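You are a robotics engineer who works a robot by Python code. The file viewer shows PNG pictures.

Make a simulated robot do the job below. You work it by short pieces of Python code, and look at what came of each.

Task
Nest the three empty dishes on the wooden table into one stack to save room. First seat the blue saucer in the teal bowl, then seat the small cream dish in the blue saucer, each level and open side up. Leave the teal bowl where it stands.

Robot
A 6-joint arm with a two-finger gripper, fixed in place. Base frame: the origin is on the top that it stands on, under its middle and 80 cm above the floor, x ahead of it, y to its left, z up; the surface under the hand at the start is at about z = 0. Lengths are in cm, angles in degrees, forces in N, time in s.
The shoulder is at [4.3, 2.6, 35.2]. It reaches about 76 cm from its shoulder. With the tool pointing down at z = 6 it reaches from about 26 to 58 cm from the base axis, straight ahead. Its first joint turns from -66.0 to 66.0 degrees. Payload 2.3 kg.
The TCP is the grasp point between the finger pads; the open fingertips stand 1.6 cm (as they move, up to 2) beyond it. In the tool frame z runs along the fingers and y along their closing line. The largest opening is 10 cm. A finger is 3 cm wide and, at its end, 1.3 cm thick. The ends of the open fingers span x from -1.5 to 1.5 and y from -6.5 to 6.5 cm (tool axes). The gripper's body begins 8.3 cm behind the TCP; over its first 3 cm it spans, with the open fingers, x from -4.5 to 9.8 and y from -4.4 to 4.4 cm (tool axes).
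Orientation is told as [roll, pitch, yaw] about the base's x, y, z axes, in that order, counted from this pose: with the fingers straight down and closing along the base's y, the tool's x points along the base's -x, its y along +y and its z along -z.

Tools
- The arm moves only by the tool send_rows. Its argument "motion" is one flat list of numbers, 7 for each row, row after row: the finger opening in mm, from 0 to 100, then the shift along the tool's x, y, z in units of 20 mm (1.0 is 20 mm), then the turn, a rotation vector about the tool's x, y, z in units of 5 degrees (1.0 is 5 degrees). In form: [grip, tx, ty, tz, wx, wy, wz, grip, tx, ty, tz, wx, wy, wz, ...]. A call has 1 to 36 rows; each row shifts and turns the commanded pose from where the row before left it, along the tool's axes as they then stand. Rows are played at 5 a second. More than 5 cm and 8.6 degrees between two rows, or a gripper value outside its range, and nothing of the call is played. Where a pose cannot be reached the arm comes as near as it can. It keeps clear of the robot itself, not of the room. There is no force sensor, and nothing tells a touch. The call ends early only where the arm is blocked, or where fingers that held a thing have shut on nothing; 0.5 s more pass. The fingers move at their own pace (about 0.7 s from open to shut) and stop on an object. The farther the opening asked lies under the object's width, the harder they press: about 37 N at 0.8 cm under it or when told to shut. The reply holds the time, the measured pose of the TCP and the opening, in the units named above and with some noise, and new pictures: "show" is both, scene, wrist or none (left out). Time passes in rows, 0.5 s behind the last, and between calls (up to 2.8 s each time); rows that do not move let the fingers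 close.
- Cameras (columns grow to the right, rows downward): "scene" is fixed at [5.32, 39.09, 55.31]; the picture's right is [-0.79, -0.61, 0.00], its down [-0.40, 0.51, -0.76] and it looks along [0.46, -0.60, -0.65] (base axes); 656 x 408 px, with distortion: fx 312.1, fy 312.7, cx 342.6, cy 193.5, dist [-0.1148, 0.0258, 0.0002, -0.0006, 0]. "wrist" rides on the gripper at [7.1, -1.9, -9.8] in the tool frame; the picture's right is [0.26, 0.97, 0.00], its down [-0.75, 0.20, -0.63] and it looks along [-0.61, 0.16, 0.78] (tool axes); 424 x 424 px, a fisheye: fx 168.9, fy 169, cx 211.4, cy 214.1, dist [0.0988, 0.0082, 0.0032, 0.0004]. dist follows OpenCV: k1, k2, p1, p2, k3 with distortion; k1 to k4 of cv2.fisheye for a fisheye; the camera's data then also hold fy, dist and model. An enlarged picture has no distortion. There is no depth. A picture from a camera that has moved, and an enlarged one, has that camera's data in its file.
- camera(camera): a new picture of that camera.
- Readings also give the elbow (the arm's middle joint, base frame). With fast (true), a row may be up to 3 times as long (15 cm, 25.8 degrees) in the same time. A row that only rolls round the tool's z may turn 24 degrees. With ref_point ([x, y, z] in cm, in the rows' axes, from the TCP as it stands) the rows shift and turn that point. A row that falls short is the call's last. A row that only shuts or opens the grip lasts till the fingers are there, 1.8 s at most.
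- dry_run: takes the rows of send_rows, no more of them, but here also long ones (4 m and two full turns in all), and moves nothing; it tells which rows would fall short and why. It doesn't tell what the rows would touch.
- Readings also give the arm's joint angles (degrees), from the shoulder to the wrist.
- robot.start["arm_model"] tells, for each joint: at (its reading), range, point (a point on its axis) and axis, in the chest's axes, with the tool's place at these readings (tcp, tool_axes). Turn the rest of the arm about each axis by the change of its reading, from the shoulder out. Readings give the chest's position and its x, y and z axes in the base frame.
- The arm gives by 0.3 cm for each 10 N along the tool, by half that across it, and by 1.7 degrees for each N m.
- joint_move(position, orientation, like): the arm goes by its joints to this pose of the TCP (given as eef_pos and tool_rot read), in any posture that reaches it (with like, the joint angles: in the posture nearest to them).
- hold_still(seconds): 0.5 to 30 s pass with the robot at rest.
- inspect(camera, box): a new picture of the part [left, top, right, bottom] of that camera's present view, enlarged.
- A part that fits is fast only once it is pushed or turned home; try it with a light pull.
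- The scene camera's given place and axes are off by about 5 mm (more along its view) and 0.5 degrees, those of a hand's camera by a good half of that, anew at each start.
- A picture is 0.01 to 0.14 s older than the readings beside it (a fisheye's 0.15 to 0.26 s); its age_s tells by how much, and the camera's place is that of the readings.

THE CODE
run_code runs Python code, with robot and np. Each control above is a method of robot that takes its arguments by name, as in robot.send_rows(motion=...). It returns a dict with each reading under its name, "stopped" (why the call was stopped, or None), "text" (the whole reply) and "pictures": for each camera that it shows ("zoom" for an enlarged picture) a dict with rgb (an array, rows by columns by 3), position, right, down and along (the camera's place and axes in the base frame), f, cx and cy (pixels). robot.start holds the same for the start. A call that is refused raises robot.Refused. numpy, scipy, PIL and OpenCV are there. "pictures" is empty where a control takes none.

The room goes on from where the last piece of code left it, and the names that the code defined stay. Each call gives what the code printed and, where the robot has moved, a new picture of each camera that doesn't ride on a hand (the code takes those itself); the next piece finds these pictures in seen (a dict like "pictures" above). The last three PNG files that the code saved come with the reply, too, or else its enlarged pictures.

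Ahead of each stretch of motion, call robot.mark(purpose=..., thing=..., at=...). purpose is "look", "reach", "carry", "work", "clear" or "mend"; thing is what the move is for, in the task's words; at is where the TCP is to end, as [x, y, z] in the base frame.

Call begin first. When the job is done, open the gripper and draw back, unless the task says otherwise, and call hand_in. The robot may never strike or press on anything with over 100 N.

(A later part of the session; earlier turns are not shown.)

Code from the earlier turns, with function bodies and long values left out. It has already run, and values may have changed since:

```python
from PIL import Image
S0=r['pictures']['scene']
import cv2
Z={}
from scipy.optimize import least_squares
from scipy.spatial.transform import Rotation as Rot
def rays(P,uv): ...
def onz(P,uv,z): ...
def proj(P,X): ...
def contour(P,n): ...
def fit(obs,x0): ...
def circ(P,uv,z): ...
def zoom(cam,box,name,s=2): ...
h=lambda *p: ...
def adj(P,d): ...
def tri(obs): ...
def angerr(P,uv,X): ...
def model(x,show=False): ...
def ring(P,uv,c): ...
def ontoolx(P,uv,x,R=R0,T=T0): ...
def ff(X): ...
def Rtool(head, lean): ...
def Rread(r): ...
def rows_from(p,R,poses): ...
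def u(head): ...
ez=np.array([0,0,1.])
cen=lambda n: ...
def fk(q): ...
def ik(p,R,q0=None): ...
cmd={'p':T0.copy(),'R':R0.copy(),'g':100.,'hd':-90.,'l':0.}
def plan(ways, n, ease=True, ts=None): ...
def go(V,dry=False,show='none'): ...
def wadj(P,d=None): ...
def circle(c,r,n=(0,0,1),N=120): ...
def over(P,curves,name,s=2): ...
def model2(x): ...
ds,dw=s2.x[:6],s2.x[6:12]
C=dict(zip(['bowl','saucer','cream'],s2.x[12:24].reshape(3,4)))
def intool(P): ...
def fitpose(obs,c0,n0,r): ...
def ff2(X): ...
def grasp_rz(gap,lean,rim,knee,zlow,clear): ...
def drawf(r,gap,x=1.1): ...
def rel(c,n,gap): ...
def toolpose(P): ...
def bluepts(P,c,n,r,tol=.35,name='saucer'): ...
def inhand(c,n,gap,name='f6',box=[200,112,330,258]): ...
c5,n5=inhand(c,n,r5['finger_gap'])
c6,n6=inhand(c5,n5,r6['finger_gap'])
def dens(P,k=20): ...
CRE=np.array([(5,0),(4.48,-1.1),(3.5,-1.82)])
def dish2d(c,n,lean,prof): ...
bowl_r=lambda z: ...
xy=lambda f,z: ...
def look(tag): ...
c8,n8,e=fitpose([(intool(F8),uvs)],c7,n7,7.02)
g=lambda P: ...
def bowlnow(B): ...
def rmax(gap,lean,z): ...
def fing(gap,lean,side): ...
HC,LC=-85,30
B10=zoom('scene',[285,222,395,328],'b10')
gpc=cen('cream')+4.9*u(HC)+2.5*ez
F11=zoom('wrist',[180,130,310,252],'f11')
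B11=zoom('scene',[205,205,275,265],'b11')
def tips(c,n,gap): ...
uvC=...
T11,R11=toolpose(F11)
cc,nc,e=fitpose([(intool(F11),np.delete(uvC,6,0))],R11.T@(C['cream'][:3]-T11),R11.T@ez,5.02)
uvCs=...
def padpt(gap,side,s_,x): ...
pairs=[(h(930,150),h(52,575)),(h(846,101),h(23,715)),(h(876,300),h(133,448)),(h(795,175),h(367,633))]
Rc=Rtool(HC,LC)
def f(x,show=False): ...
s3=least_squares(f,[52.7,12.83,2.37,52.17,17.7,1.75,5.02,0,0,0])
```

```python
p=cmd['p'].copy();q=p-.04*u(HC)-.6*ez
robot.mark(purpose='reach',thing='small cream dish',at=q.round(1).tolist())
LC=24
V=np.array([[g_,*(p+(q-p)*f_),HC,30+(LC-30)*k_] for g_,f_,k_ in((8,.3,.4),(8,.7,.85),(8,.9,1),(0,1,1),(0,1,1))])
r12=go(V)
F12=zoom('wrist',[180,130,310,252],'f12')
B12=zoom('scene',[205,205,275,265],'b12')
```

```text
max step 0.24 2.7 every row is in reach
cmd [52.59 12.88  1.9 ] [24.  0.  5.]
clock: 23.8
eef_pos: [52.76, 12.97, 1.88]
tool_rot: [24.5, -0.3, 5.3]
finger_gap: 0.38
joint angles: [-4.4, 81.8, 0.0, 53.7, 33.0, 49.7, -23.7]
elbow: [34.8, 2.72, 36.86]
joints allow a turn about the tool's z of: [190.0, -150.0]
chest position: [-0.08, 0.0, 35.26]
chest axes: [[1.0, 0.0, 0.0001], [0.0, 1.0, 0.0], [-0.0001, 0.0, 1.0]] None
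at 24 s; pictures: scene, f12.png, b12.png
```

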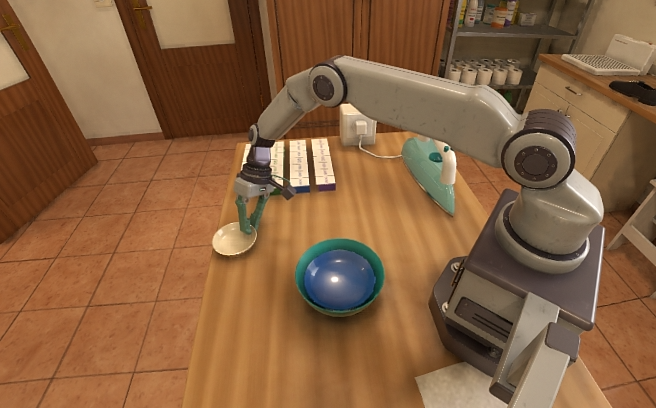

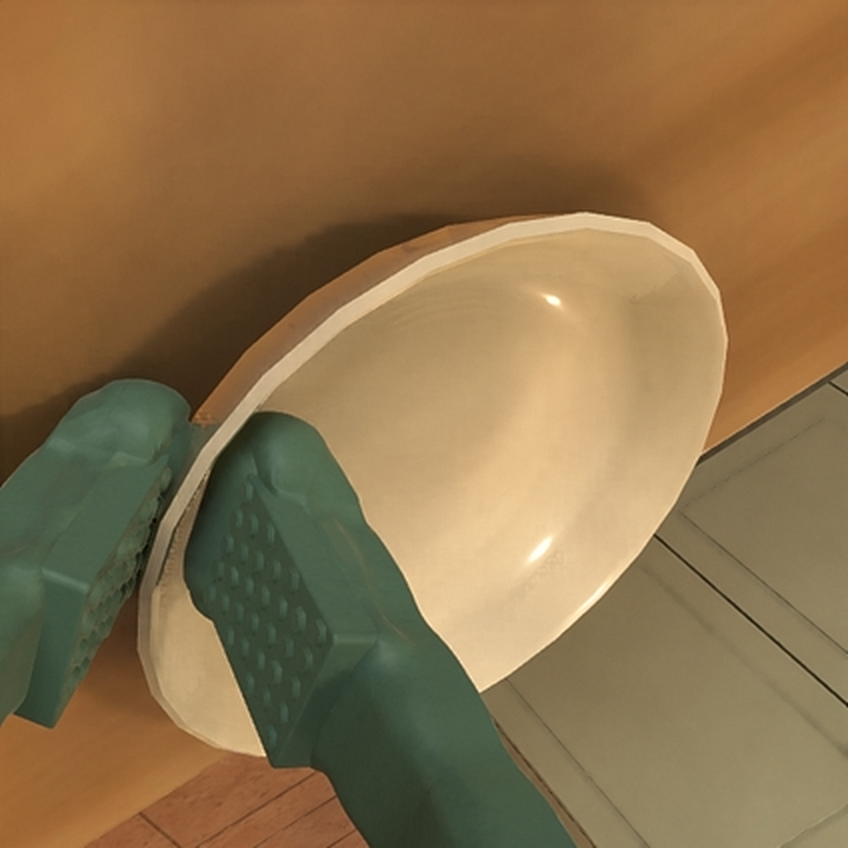

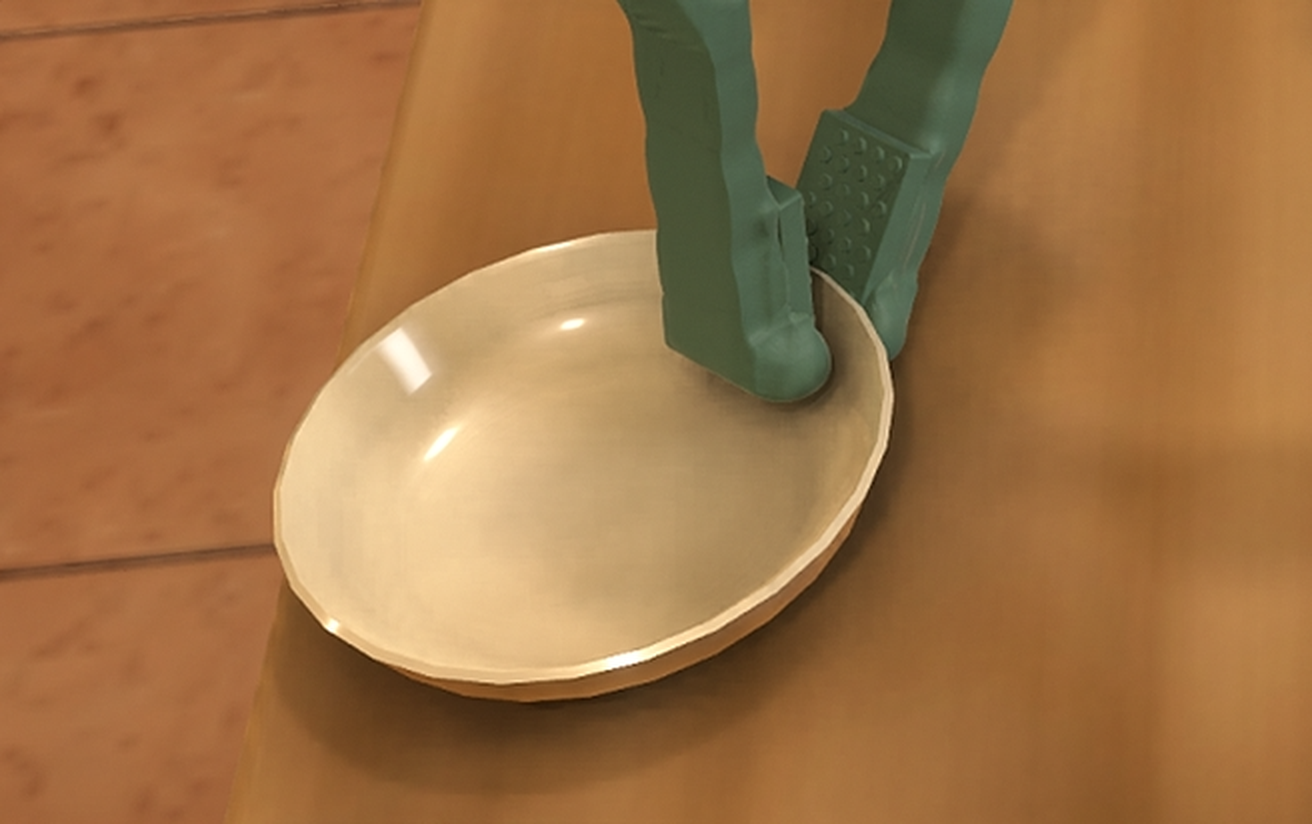

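```python
uvC=h((265,757),(225,750),(184,733),(154,699),(138,651),(139,592),(159,524),(197,452),(255,382),(330,317),(417,260),(506,224),(584,212),(648,223),(692,249),(718,289),(728,338),(723,391),(706,444),(682,494),(650,542),(614,586),(575,622),(533,657),(490,686))
c12,n12,e=fitpose([(intool(F12),uvC)],cc,nc,5.02);print(e);tips(c12,n12,.38)
HB2=-42
tpc=cen('saucer')+4.6*u(HB2)+3.7*ez
robot.mark(purpose='carry',thing='small cream dish',at=tpc.round(1).tolist())
p=cmd['p'].copy()
r13=go(plan([(0,p+[-.05,0,.7],HC,25),(0,p+[-.6,-.15,1.5],HC,26)],5))
F13=zoom('wrist',[180,130,310,252],'f13');over(intool(F13),[circle(c12,5.02,n12)],'f13')
B13=zoom('scene',[205,205,275,265],'b13')
```

```text
0.013516866262187911
c [-0.35  4.1   2.15] level lean 23.9 side -0.1 tip centres outer, inner [(5.02, -1.0), (3.49, -0.32)]
max step 0.46 0.59 every row is in reach
cmd [51.99 12.73  3.4 ] [26.  0.  5.]
clock: 25.1
eef_pos: [52.12, 12.76, 3.22]
tool_rot: [26.0, 0.0, 4.8]
finger_gap: 0.38
joint angles: [-3.8, 78.6, 0.0, 58.9, 35.5, 49.0, -26.2]
elbow: [34.42, 2.45, 38.5]
joints allow a turn about the tool's z of: [200.0, -140.0]
chest position: [-0.08, 0.0, 35.26]
chest axes: [[1.0, 0.0, 0.0], [0.0, 1.0, 0.0], [0.0, 0.0, 1.0]] None
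at 25 s; pictures: scene, f13.png, b13.png
```

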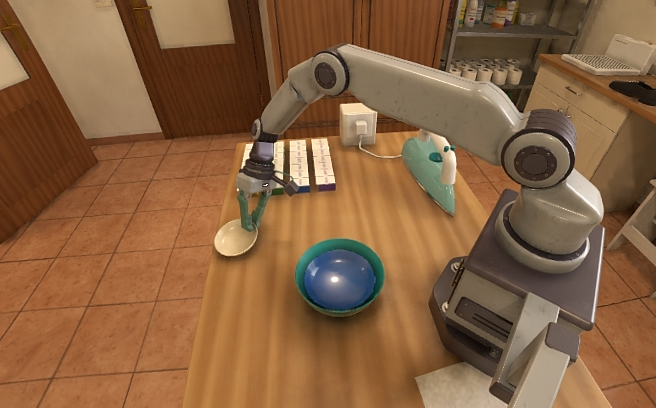

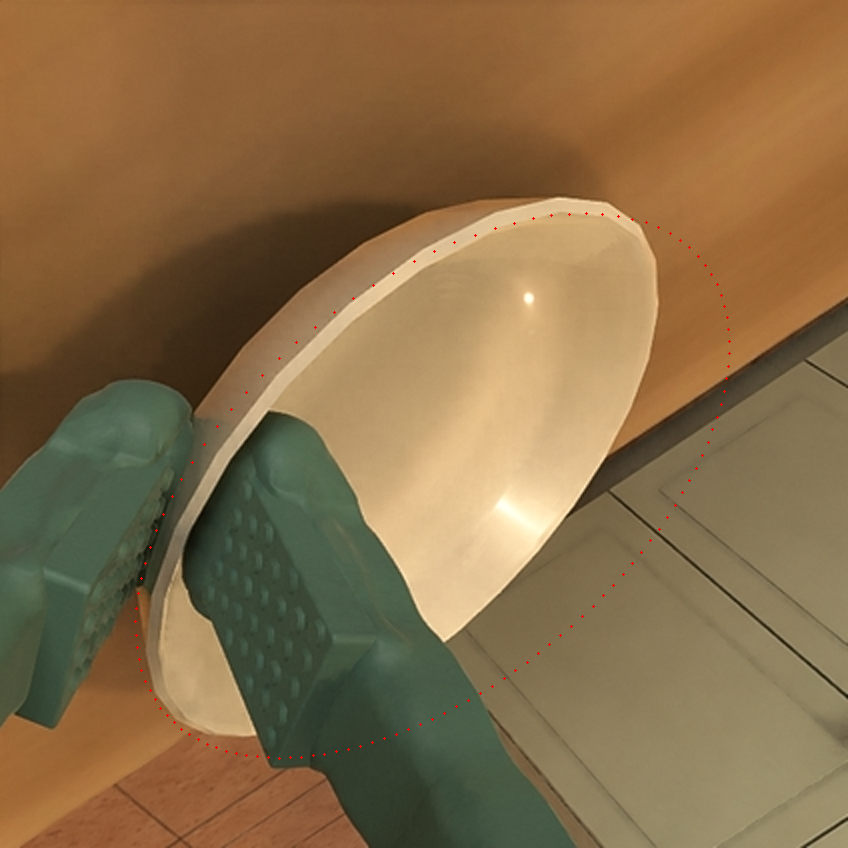

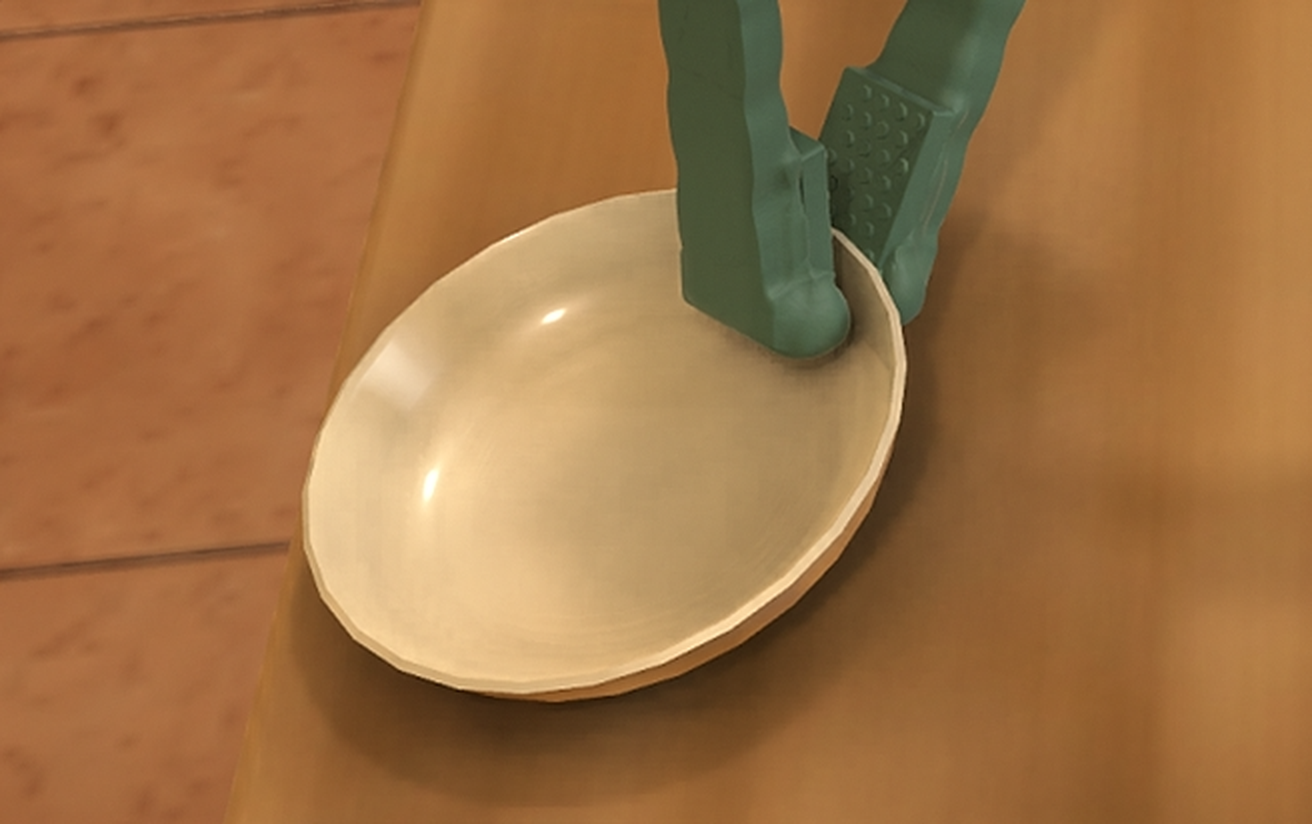

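```python
uvC=h((256,735),(228,737),(196,732),(170,716),(153,688),(146,647),(151,593),(174,528),(213,456),(268,382),(339,311),(417,252),(493,213),(560,197),(609,203),(641,225),(656,259),(659,302),(652,348),(638,395),(618,440),(594,484),(566,524),(536,561),(502,594),(470,623))
c13,n13,e=fitpose([(intool(F13),uvC)],c12,n12,5.02);print(e);tips(c13,n13,.38)
T,R=toolpose(F13);cw,nw=R@c13+T,R@n13;print(T.round(2),cw.round(2),nw.round(3),'far foot z',circle(cw-1.8*nw,3.5,nw)[:,2].min())
T,R=toolpose(F12);cw,nw=R@c12+T,R@n12;print(T.round(2),cw.round(2),nw.round(3),'far foot z',circle(cw-1.8*nw,3.5,nw)[:,2].min())
F14=zoom('wrist',[185,172,245,232],'f14');B14=zoom('scene',[232,208,268,240],'b14')
```

```text
0.026332367041407716
c [-0.43  3.85  2.88] level lean 33.9 side -0.2 tip centres outer, inner [(4.98, -1.11), (3.6, -0.18)]
[51.93 12.61  3.24] [51.97 17.35  2.33] [-0.005  0.14   0.99 ] far foot z 0.05243615796295836
[52.58 12.94  2.06] [52.5  17.57  1.78] [-0.    -0.006  1.   ] far foot z -0.04274286476342743
at 25 s; pictures: f14.png, b14.png
```

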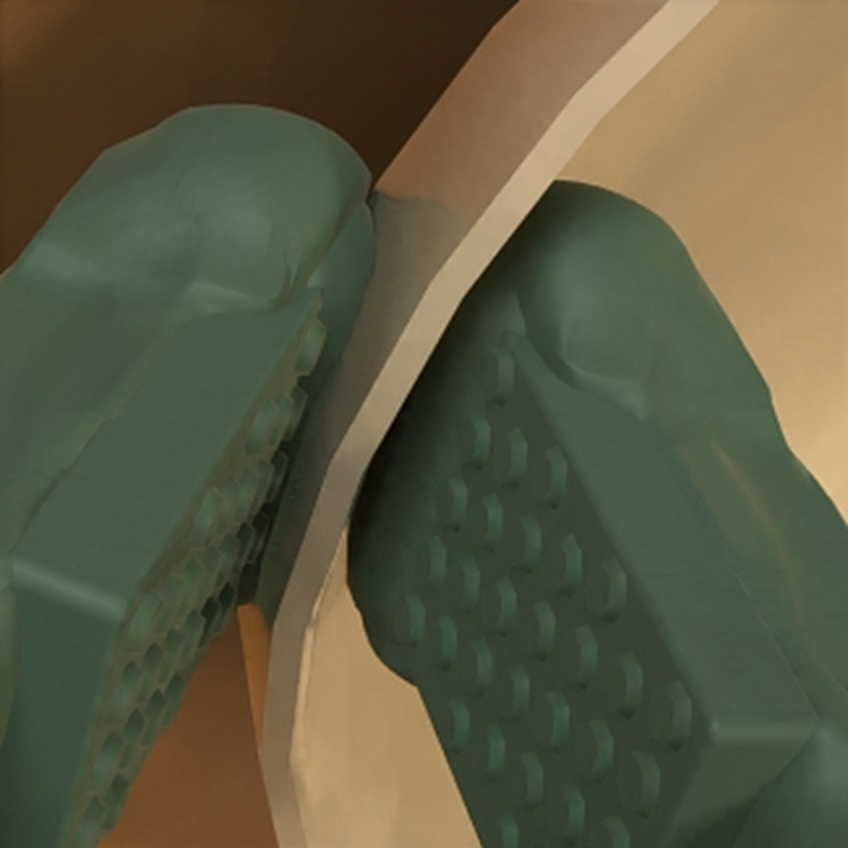

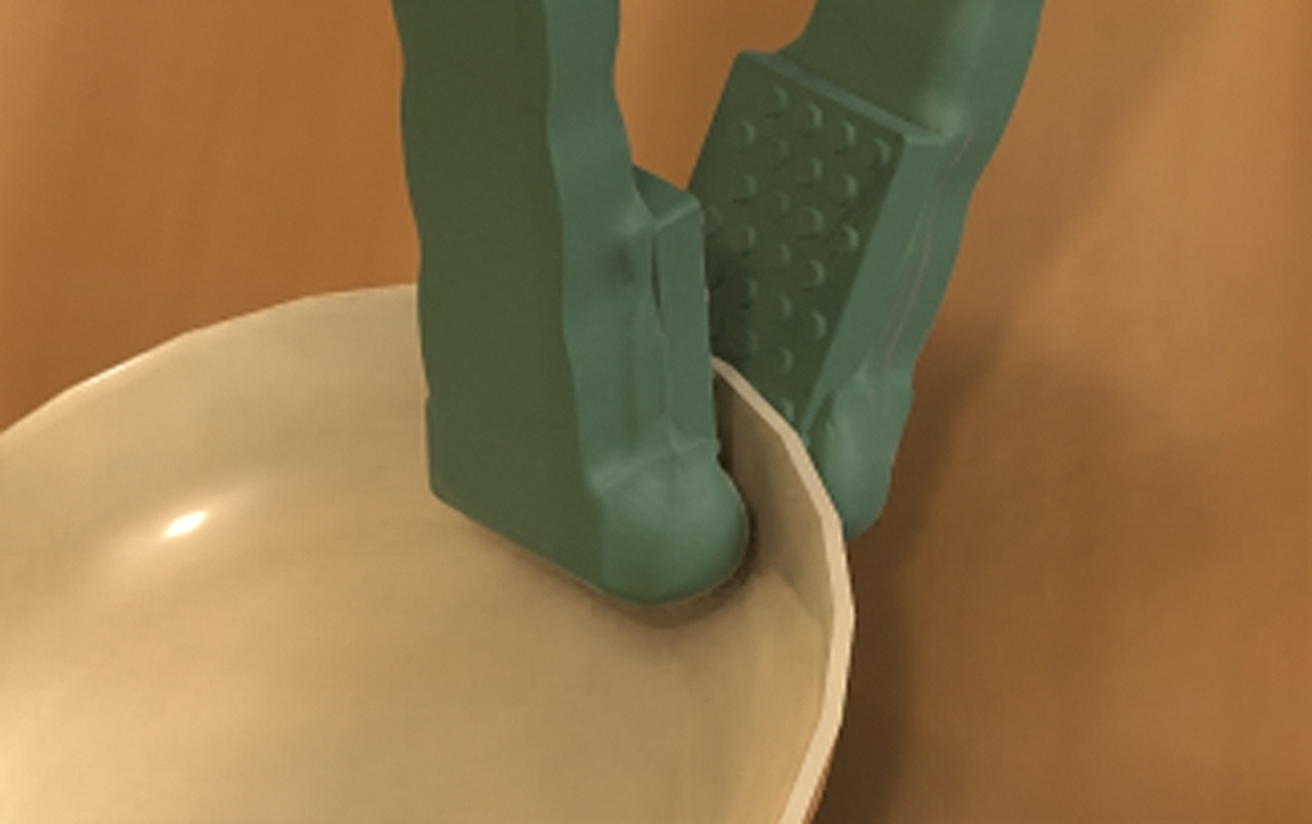

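```python
p=cmd['p'].copy()
r14=go(plan([(0,p+[-2.0,-.55,.15],-83,34)],6))
F15=zoom('wrist',[180,130,310,252],'f15');over(intool(F15),[circle(c13,5.02,n13)],'f15')
B15=zoom('scene',[205,205,285,270],'b15')
F16=zoom('wrist',[185,172,245,232],'f16')
```

```text
max step 0.5 1.99 every row is in reach
cmd [49.99 12.18  3.55] [34.  0.  7.]
clock: 26.8
eef_pos: [50.08, 12.38, 3.54]
tool_rot: [34.2, 0.1, 6.7]
finger_gap: 0.38
joint angles: [-0.5, 78.0, 0.0, 64.4, 45.3, 51.9, -39.5]
elbow: [34.63, 0.25, 38.49]
joints allow a turn about the tool's z of: [210.0, -130.0]
chest position: [-0.08, 0.0, 35.26]
chest axes: [[1.0, 0.0, 0.0], [0.0, 1.0, 0.0], [0.0, 0.0, 1.0]] None
at 27 s; pictures: scene, f15.png, b15.png, f16.png
```

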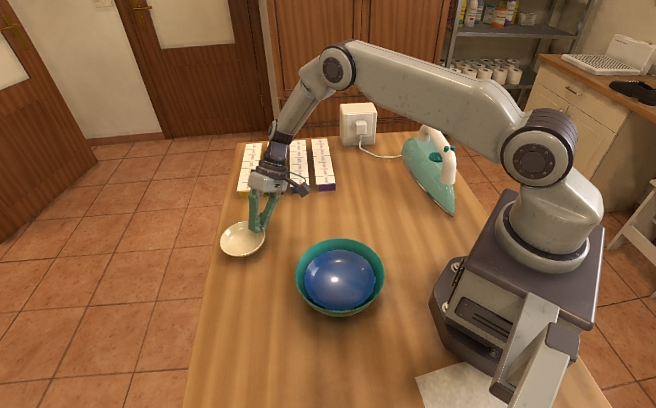

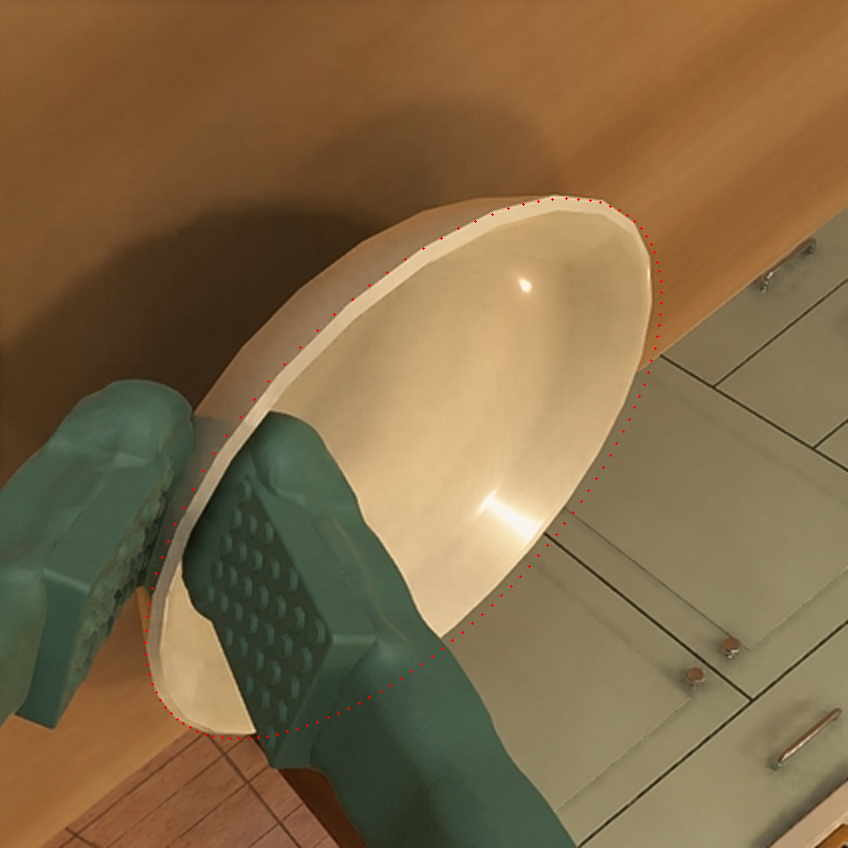

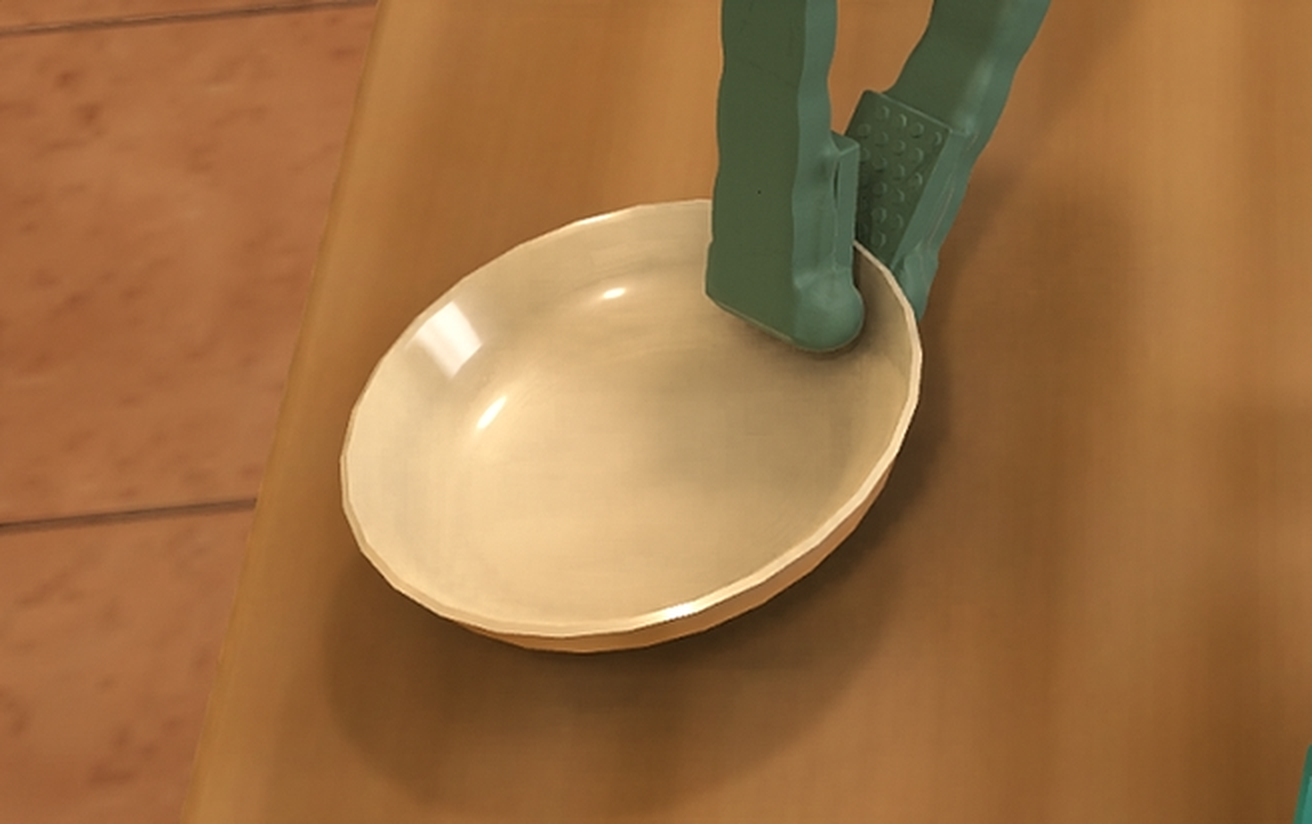

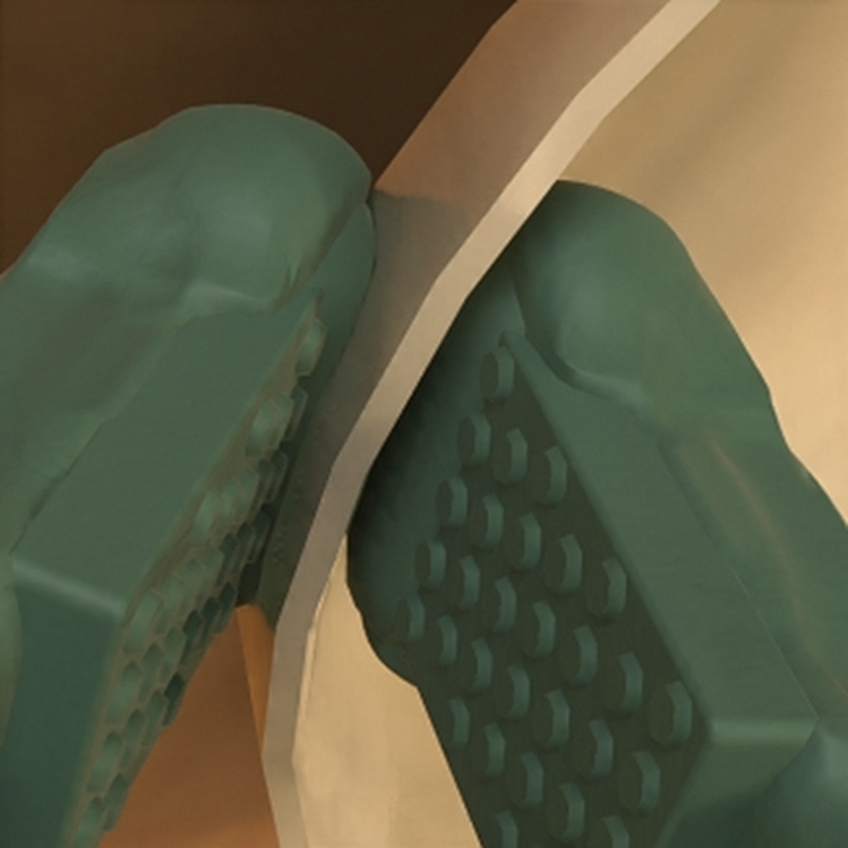

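```python
uvC=h((254,733),(228,735),(197,730),(171,714),(154,687),(148,646),(153,593),(175,528),(215,456),(269,382),(339,311),(416,251),(491,211),(556,195),(604,200),(635,221),(650,254),(653,297),(646,342),(632,389),(612,434),(588,478),(560,518),(531,555),(498,588),(466,618))
c14,n14,e=fitpose([(intool(F15),uvC)],c13,n13,5.02);print(e);tips(c14,n14,.38)
sau_r=lambda z:np.interp(z,[.65,1.5,2.9,2.95],[4.7,5.9,6.55,9])
for lean in(34,31,28,26,24,22):
    D=dish2d(c14,n14,lean,CRE);z=.65-D[:,1].min()
    for offs in(0,-.4):
        r=-3.5+offs-D[3,0];o=[]
        for g in(.38,1.0):
            F=dens(fing(g,lean,1),60)+[r,z];Fb=F[F[:,1]<5.05];Fs=F[F[:,1]<2.95]
            o.append((round(float((bowl_r(Fb[:,1])-.38-Fb[:,0]).min()),2),round(float((sau_r(Fs[:,1])-.12-Fs[:,0]).min()),2) if len(Fs) else None))
        print(lean,offs,'tcp',round(r,2),round(z,2),'clear (bowl,saucer)',o)
```

```text
0.021895331743704855
c [-0.43  3.83  2.96] level lean 34.9 side -0.3 tip centres outer, inner [(4.99, -1.12), (3.62, -0.16)]
34 0 tcp 4.8 2.84 clear (bowl,saucer) [(-2.56, -1.51), (-2.65, -1.82)]
34 -0.4 tcp 4.4 2.84 clear (bowl,saucer) [(-2.16, -1.11), (-2.25, -1.42)]
31 0 tcp 4.67 3.27 clear (bowl,saucer) [(-1.57, -0.73), (-1.68, -1.07)]
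31 -0.4 tcp 4.27 3.27 clear (bowl,saucer) [(-1.17, -0.33), (-1.28, -0.67)]
28 0 tcp 4.53 3.69 clear (bowl,saucer) [(-0.7, -0.11), (-0.91, -0.47)]
28 -0.4 tcp 4.13 3.69 clear (bowl,saucer) [(-0.3, 0.29), (-0.51, -0.07)]
26 0 tcp 4.42 3.97 clear (bowl,saucer) [(-0.16, 0.28), (-0.39, -0.06)]
26 -0.4 tcp 4.02 3.97 clear (bowl,saucer) [(0.24, 0.68), (0.01, 0.34)]
24 0 tcp 4.29 4.24 clear (bowl,saucer) [(0.36, 0.65), (0.12, 0.27)]
24 -0.4 tcp 3.89 4.24 clear (bowl,saucer) [(0.76, 1.05), (0.52, 0.67)]
22 0 tcp 4.16 4.51 clear (bowl,saucer) [(0.8, 0.99), (0.54, 0.6)]
22 -0.4 tcp 3.76 4.51 clear (bowl,saucer) [(1.2, 1.39), (0.94, 1.0)]
at 27 s; pictures: none, as the robot has not moved
```

```python
HB2=-42
O2=cen('saucer')-.38*u(HB2+90)-np.array([.12,0,0])
tpc=O2+4.15*u(HB2)+4.3*ez
robot.mark(purpose='carry',thing='small cream dish',at=tpc.round(1).tolist())
p=cmd['p'].copy();e_=O2+4.6*u(HB2);d_=e_-p*[1,1,0]
V=plan([(0,xy(.22,6.3),-75,34),(0,xy(.58,8.7),-59,34),(0,xy(.93,8.3),-45,32),(0,O2+4.4*u(HB2)+6.2*ez,HB2,28)],17)
for v in V:
    R=Rtool(v[4],v[5]);cw,nw=R@c14+v[1:4],R@n14
    F=dens(fing(.38,0,1),10)
    X=np.vstack([circle(cw+nw*z,r,nw,200) for r,z in list(dens(CRE,5))+[(a,-1.82) for a in np.arange(.3,3.5,.3)]]+[v[1:4]+np.stack([np.full(len(F),x),-F[:,0],-F[:,1]],1)@R.T for x in(-1.3,0,1.3)])
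    print(round(np.hypot(np.linalg.norm(X[:,:2]-C['bowl'][:2],axis=1)-8.4,X[:,2]-5).min(),1),end=' ')
r15=go(V)
W17,F17,B17=look('17');over(intool(F17),[circle(c14,5.02,n14)],'f17')
```

```text
10.1 9.4 8.3 7.0 5.5 3.9 2.3 1.4 1.5 1.5 1.4 1.5 2.0 2.3 2.0 1.7 1.6 max step 2.05 4.23 every row is in reach
cmd [29.82  8.69  6.2 ] [28.  0. 48.]
clock: 30.6
eef_pos: [29.62, 8.82, 6.13]
tool_rot: [27.9, 0.2, 47.8]
finger_gap: 0.38
joint angles: [-3.3, 58.1, 0.0, 114.6, 37.0, 33.4, -80.4]
elbow: [31.47, 1.55, 48.34]
joints allow a turn about the tool's z of: [250.0, -90.0]
chest position: [-0.08, 0.0, 35.26]
chest axes: [[1.0, 0.0, 0.0], [0.0, 1.0, 0.0], [0.0, 0.0, 1.0]] None
at 31 s; pictures: scene, w17.png, b17.png, f17.png
```

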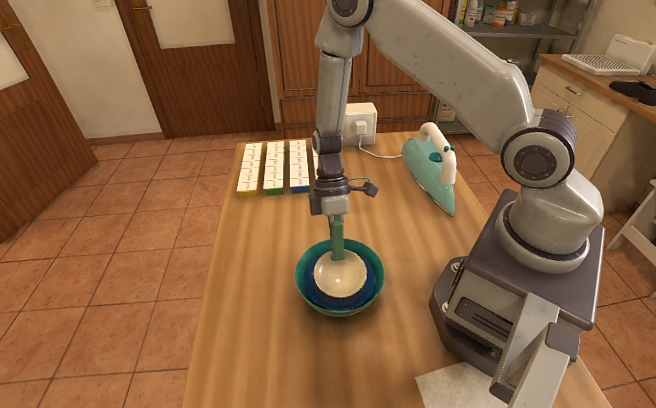

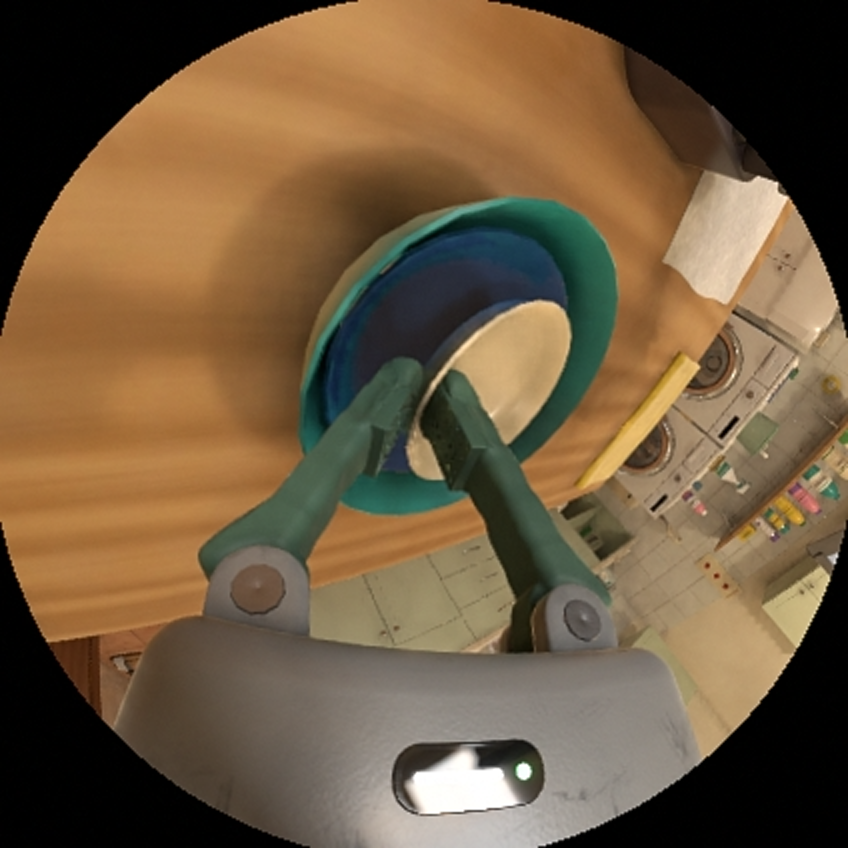

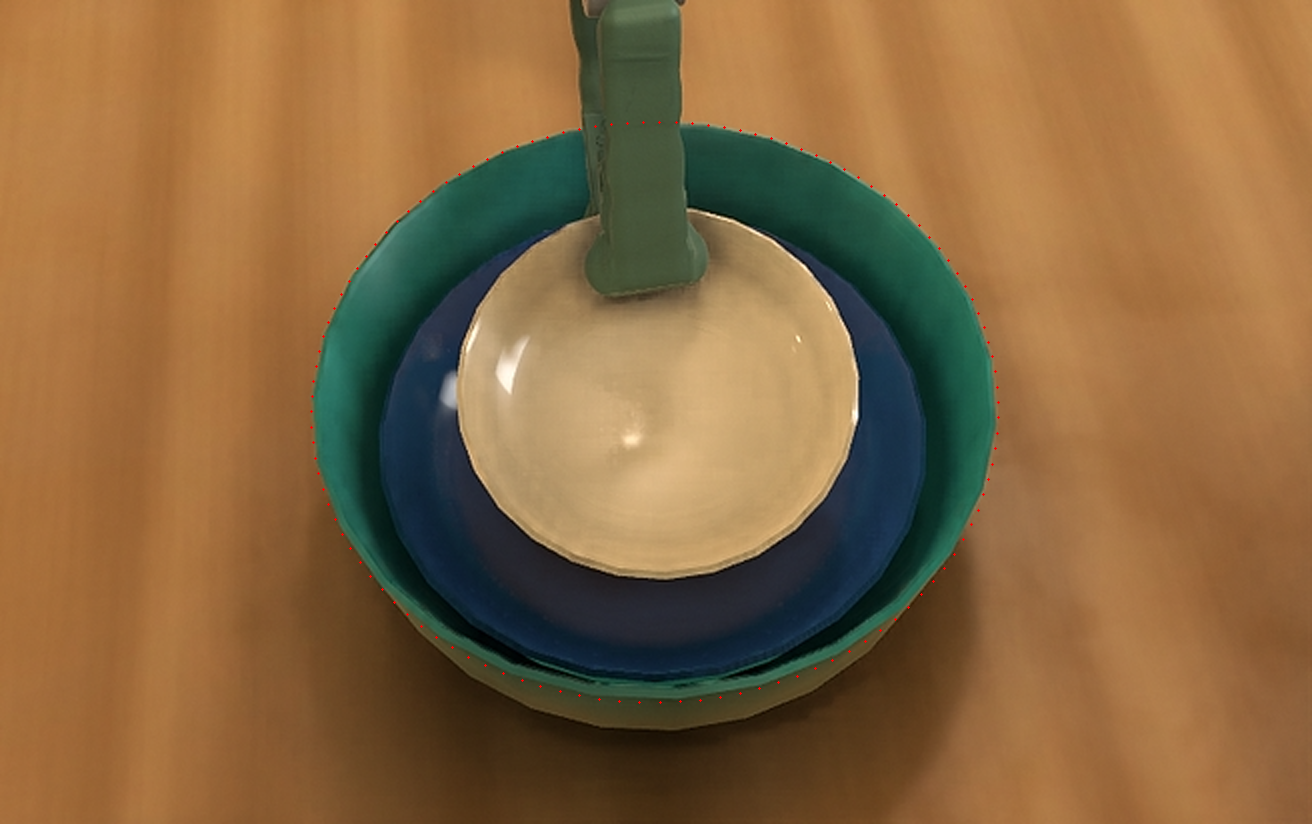

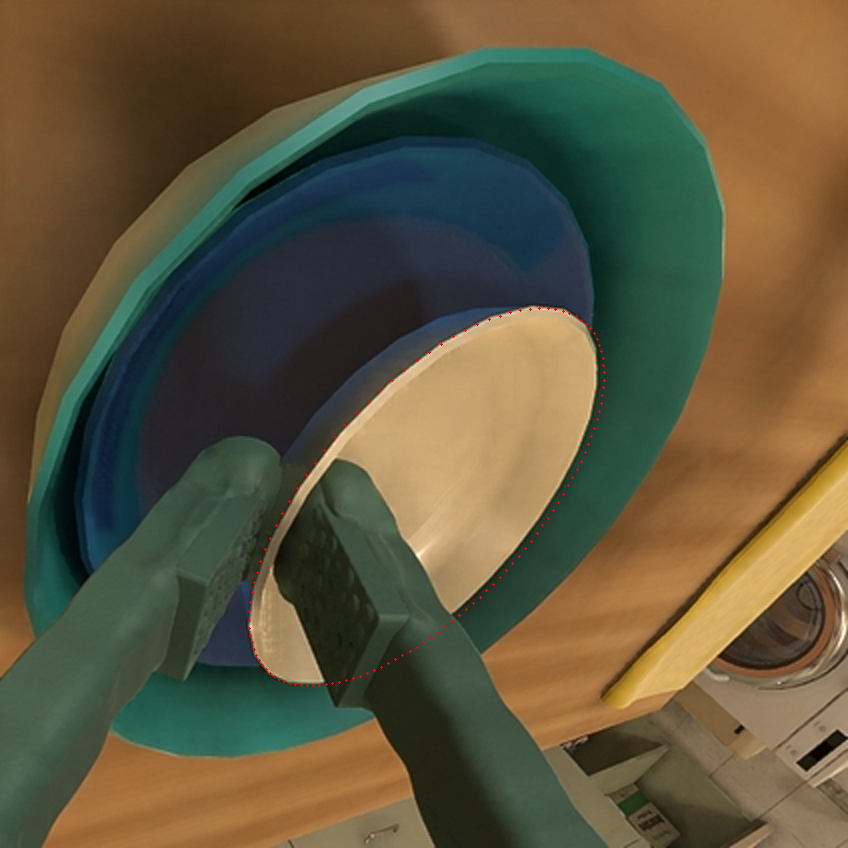

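```python
T17,R17=toolpose(F17)
uvC=h((322,683),(292,684),(270,675),(256,658),(249,626),(253,585),(270,536),(298,484),(337,432),(388,382),(440,344),(492,316),(535,306),(568,312),(587,327),(596,350),(598,382),(592,415),(582,447),(567,478),(547,510),(526,540),(502,568),(477,593),(455,612))
c17,n17,e=fitpose([(intool(F17),uvC)],c14,n14,5.02);print(e);tips(c17,n17,.38)
uvS=h((90,572),(76,520),(80,440),(110,360),(240,208),(325,160),(408,137),(475,139),(527,161),(562,197),(585,242),(594,290),(593,318),(250,667),(203,663))
uvS10=h((652,211),(706,215),(758,229),(806,254),(850,287),(886,330),(911,378),(925,430),(923,485),(906,540),(875,588),(830,630),(773,660),(708,677),(642,680),(573,671),(512,648),(459,612),(418,567),(392,516),(382,462),(385,410),(402,358),(433,312),(473,272),(520,241),(570,222))
cs,ns,e=fitpose([(wadj(F17),uvS)],C['saucer'][:3],ez,7.02);print('saucer wrist',cs.round(2),ns.round(3),e)
cs,ns,e=fitpose([(wadj(F17),uvS),(adj(B10,ds),uvS10)],C['saucer'][:3],ez,7.02);print('saucer both',cs.round(2),ns.round(3),e)
uvCs=h((690,208),(733,218),(773,238),(809,267),(836,301),(853,339),(860,380),(858,421),(846,462),(823,500),(790,533),(753,559),(710,574),(665,579),(619,575),(575,562),(536,541),(502,512),(476,477),(461,438),(456,398),(460,357),(473,317),(497,280),(528,249),(566,226))
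cw,nw,e=fitpose([(wadj(F17),uvC),(adj(B17,ds),uvCs)],R17@c17+T17,R17@n17,5.02);print('cream',cw.round(2),nw.round(3),e,(R17@c17+T17).round(2),'tcp',T17.round(2))
print('cream rel',(cw-cs)@u(HB2),(cw-cs)@u(HB2+90),cw[2]-cs[2],'tcp rel',(T17-cs)@u(HB2),(T17-cs)@u(HB2+90))
for lean in(27,26,25,24):
    D=dish2d(c17,n17,lean,CRE);z=.65-D[:,1].min();r=-3.6-D[3,0];o=[]
    for g in(.38,1.0):
        F=dens(fing(g,lean,1),60)+[r,z];Fb=F[F[:,1]<5.05];Fs=F[F[:,1]<2.95]
        o.append((round(float((bowl_r(Fb[:,1])-.38-Fb[:,0]).min()),2),round(float((sau_r(Fs[:,1])-.12-Fs[:,0]).min()),2) if len(Fs) else None))
    print(lean,'tcp',round(r,2),round(z,2),o)
```

```text
0.018396010044651998
c [-0.43  3.77  3.  ] level lean 35.6 side -0.4 tip centres outer, inner [(4.95, -1.12), (3.59, -0.14)]
saucer wrist [26.78 11.83  2.74] [ 0.    -0.005  1.   ] 0.017728004166720712
saucer both [26.89 11.79  2.85] [ 0.003 -0.005  1.   ] 0.06560565304954576
cream [26.58 12.06  5.32] [-0.089  0.107  0.99 ] 0.03839968444748382 [26.47 12.07  5.27] tcp [29.7   8.58  6.18]
cream rel -0.41478875542832605 -0.01073284044977893 2.46662332807257 tcp rel 4.230605220710217 -0.5086833702134729
27 tcp 4.31 3.93 [(-0.15, 0.35), (-0.37, 0.0)]
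26 tcp 4.25 4.07 [(0.08, 0.53), (-0.15, 0.19)]
25 tcp 4.19 4.21 [(0.38, 0.71), (0.14, 0.36)]
24 tcp 4.12 4.34 [(0.61, 0.89), (0.36, 0.51)]
at 31 s; pictures: none, as the robot has not moved
```

```python
tpc=O2+4.27*u(HB2)+4.17*ez
robot.mark(purpose='carry',thing='small cream dish',at=tpc.round(1).tolist())
r16=go(plan([(0,tpc,HB2,25)],6),show='wrist');over(wadj(r16['pictures']['wrist']),[],'w18',2)
if r16['stopped'] is None:
    end=O2+9*u(HB2)+19*ez
    robot.mark(purpose='clear',thing='small cream dish',at=end.round(1).tolist())
    seq=[(10,22,3.97,4.27),(10,19,4.12,4.27),(10,16,4.3,4.28),(10,14,4.45,4.36),(10,13,4.63,4.64),(10,13,4.78,5.15),(10,13,5.0,6.1),(10,13,5.4,7.6),(25,13,6.0,9.8),(50,13,6.7,12.3),(75,13,7.5,14.8),(100,13,8.2,16.9),(100,13,8.7,18.4),(100,13,8.9,19)]
    r17=go(np.array([[g_,*(O2+(r+.1)*u(HB2)+z*ez),HB2,l] for g_,l,r,z in seq]))
B19=zoom('scene',[285,222,395,328],'b19')
F19=zoom('wrist',[175,70,305,190],'f19')
```

```text
max step 0.49 0.72 every row is in reach
cmd [29.72  8.78  4.17] [25.  0. 48.]
clock: 32.0
eef_pos: [29.95, 8.92, 4.13]
tool_rot: [25.4, 0.1, 47.9]
finger_gap: 0.38
joint angles: [-4.4, 60.9, 0.0, 114.5, 40.0, 28.8, -82.9]
elbow: [32.44, 2.23, 47.45]
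joints allow a turn about the tool's z of: [250.0, -90.0]
chest position: [-0.08, 0.0, 35.26]
chest axes: [[1.0, 0.0, 0.0], [0.0, 1.0, 0.0], [0.0, 0.0, 1.0]] None
max step 2.62 3.0 every row is in reach
cmd [33.23  5.62 19.  ] [13.  0. 48.]
clock: 35.3
eef_pos: [33.43, 5.73, 18.91]
tool_rot: [13.1, 0.2, 47.8]
finger_gap: 10.01
joint angles: [-3.9, 31.0, 0.0, 118.5, 14.3, 40.8, -55.6]
elbow: [22.4, 1.59, 59.48]
joints allow a turn about the tool's z of: [230.0, -110.0]
chest position: [-0.08, 0.0, 35.26]
chest axes: [[1.0, 0.0, 0.0], [0.0, 1.0, 0.0], [0.0, 0.0, 1.0]] None
at 35 s; pictures: scene, w18.png, b19.png, f19.png
```

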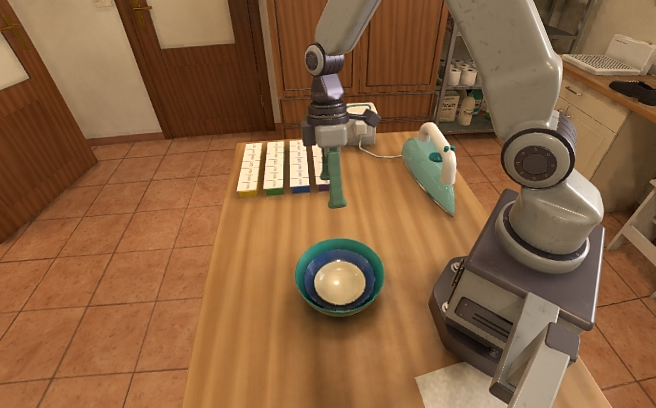

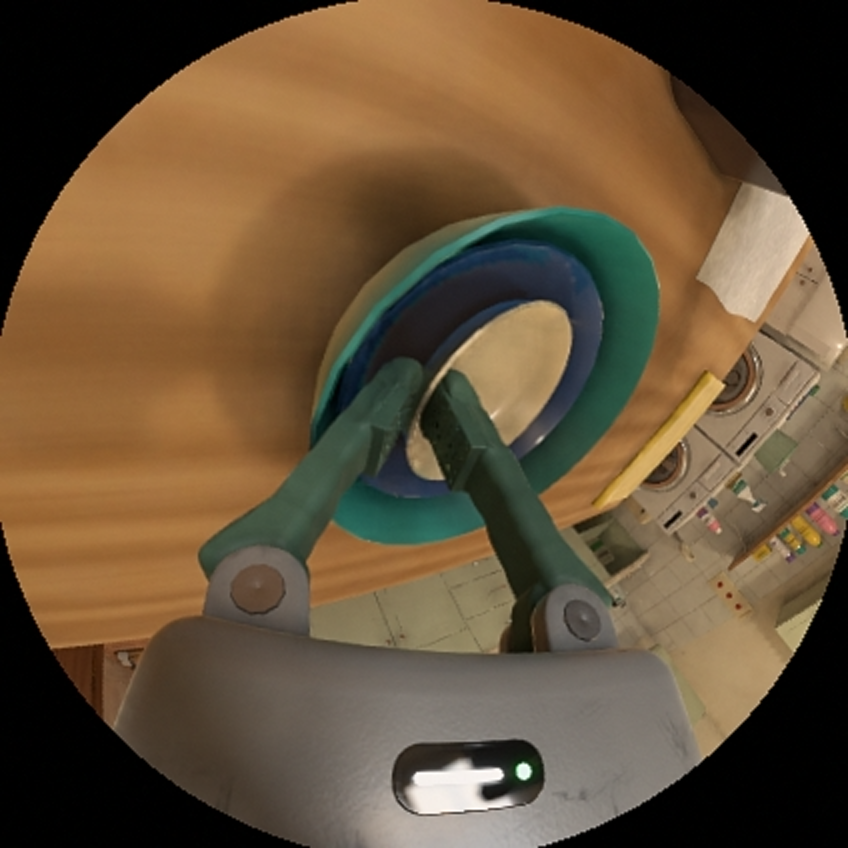

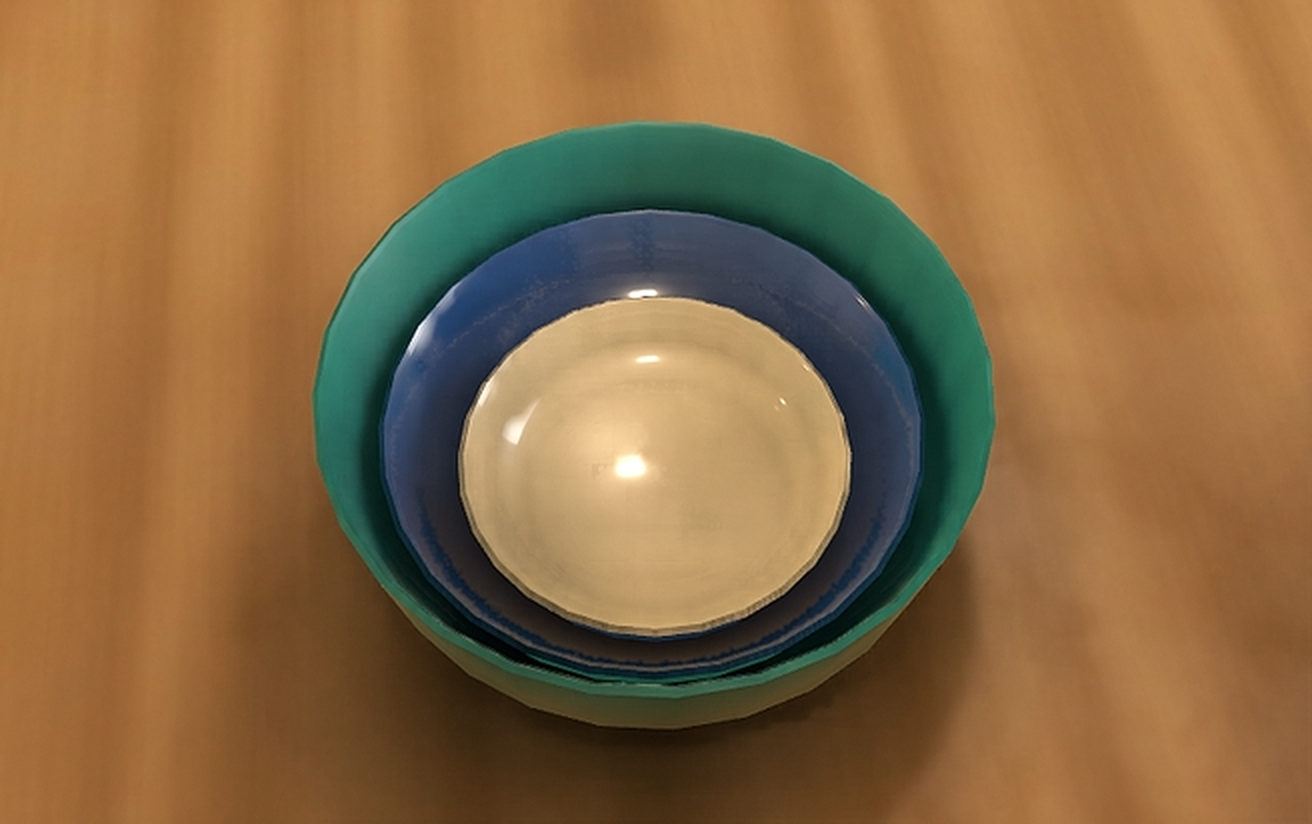

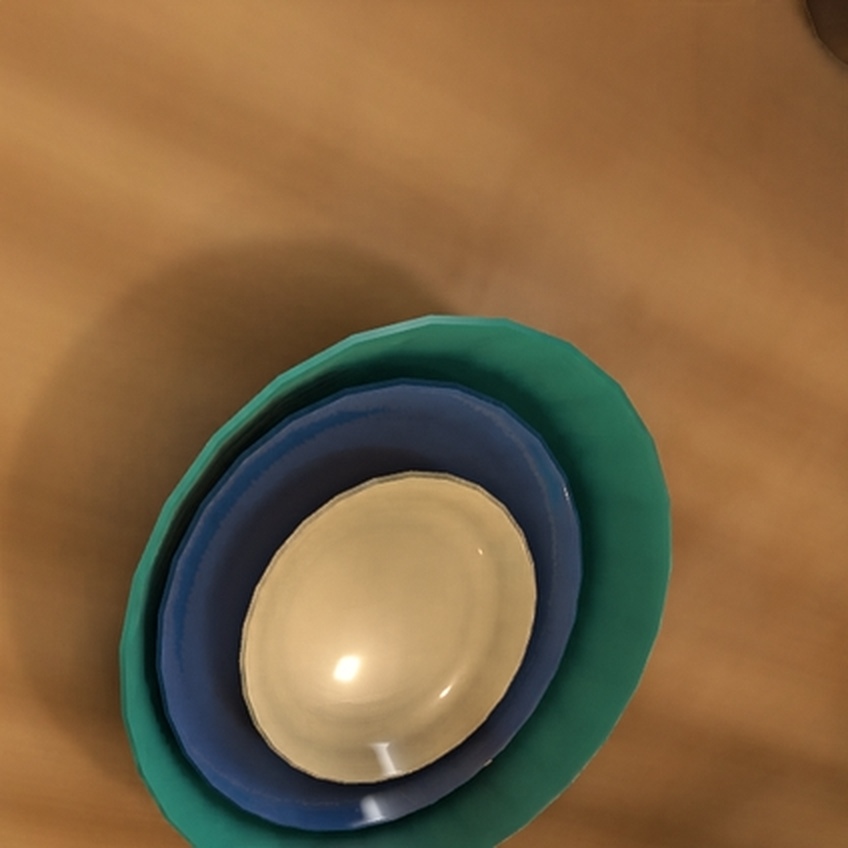

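```python
def creampts(P,seed):
    a=P['rgb'].astype(int);m=((a[...,0]>a[...,2]+22)&(a[...,0]>105)).astype(np.uint8)
    _,lab=cv2.connectedComponents(m);m=(lab==lab[seed[1],seed[0]]).astype(np.uint8)
    return max(cv2.findContours(m,cv2.RETR_EXTERNAL,cv2.CHAIN_APPROX_NONE)[0],key=cv2.contourArea).reshape(-1,2).astype(float)
cw,nw,e=fitpose([(wadj(F19),creampts(F19,(200,300))),(adj(B19,ds),creampts(B19,(330,260)))],[26.9,11.9,2.5],ez,4.97);print('cream',cw.round(2),np.degrees(np.arccos(nw[2])).round(1),e)
uvw=h((400,379),(457,385),(505,404),(541,438),(567,480),(580,524),(582,574),(573,626),(551,680),(522,728),(482,770),(432,805),(380,826),(330,832),(277,825),(230,801),(192,765),(167,718),(157,663),(163,600),(186,535),(227,472),(280,423),(340,393))
cs,ns,e=fitpose([(wadj(F19),uvw),(adj(B19,ds),uvS10)],C['saucer'][:3],ez,7.02);print('saucer',cs.round(2),np.degrees(np.arccos(ns[2])).round(1),e)
print('bowl',bowlnow(Z['s','bowl']),bowlnow(B19))
S1=robot.camera(camera='scene')['pictures']['scene'];Image.fromarray(np.vstack([S0['rgb'],S1['rgb']])).save('cmp.png')
```

```text
cream [26.48 12.42  2.72] 0.3 0.03555112063439809
saucer [26.93 11.92  2.95] 1.1 0.05274807551881847
bowl (array([26.56, 12.33,  8.45]), 0.021) (array([26.9 , 11.86,  8.45]), 0.023)
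at 35 s; pictures: cmp.png
```

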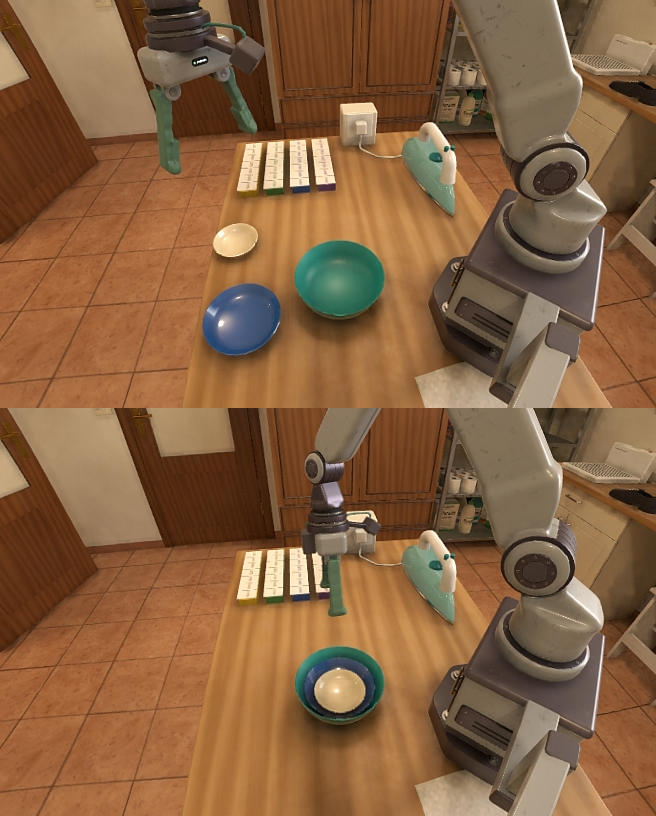

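Request:
hand_in()

```text
Handed in.
```

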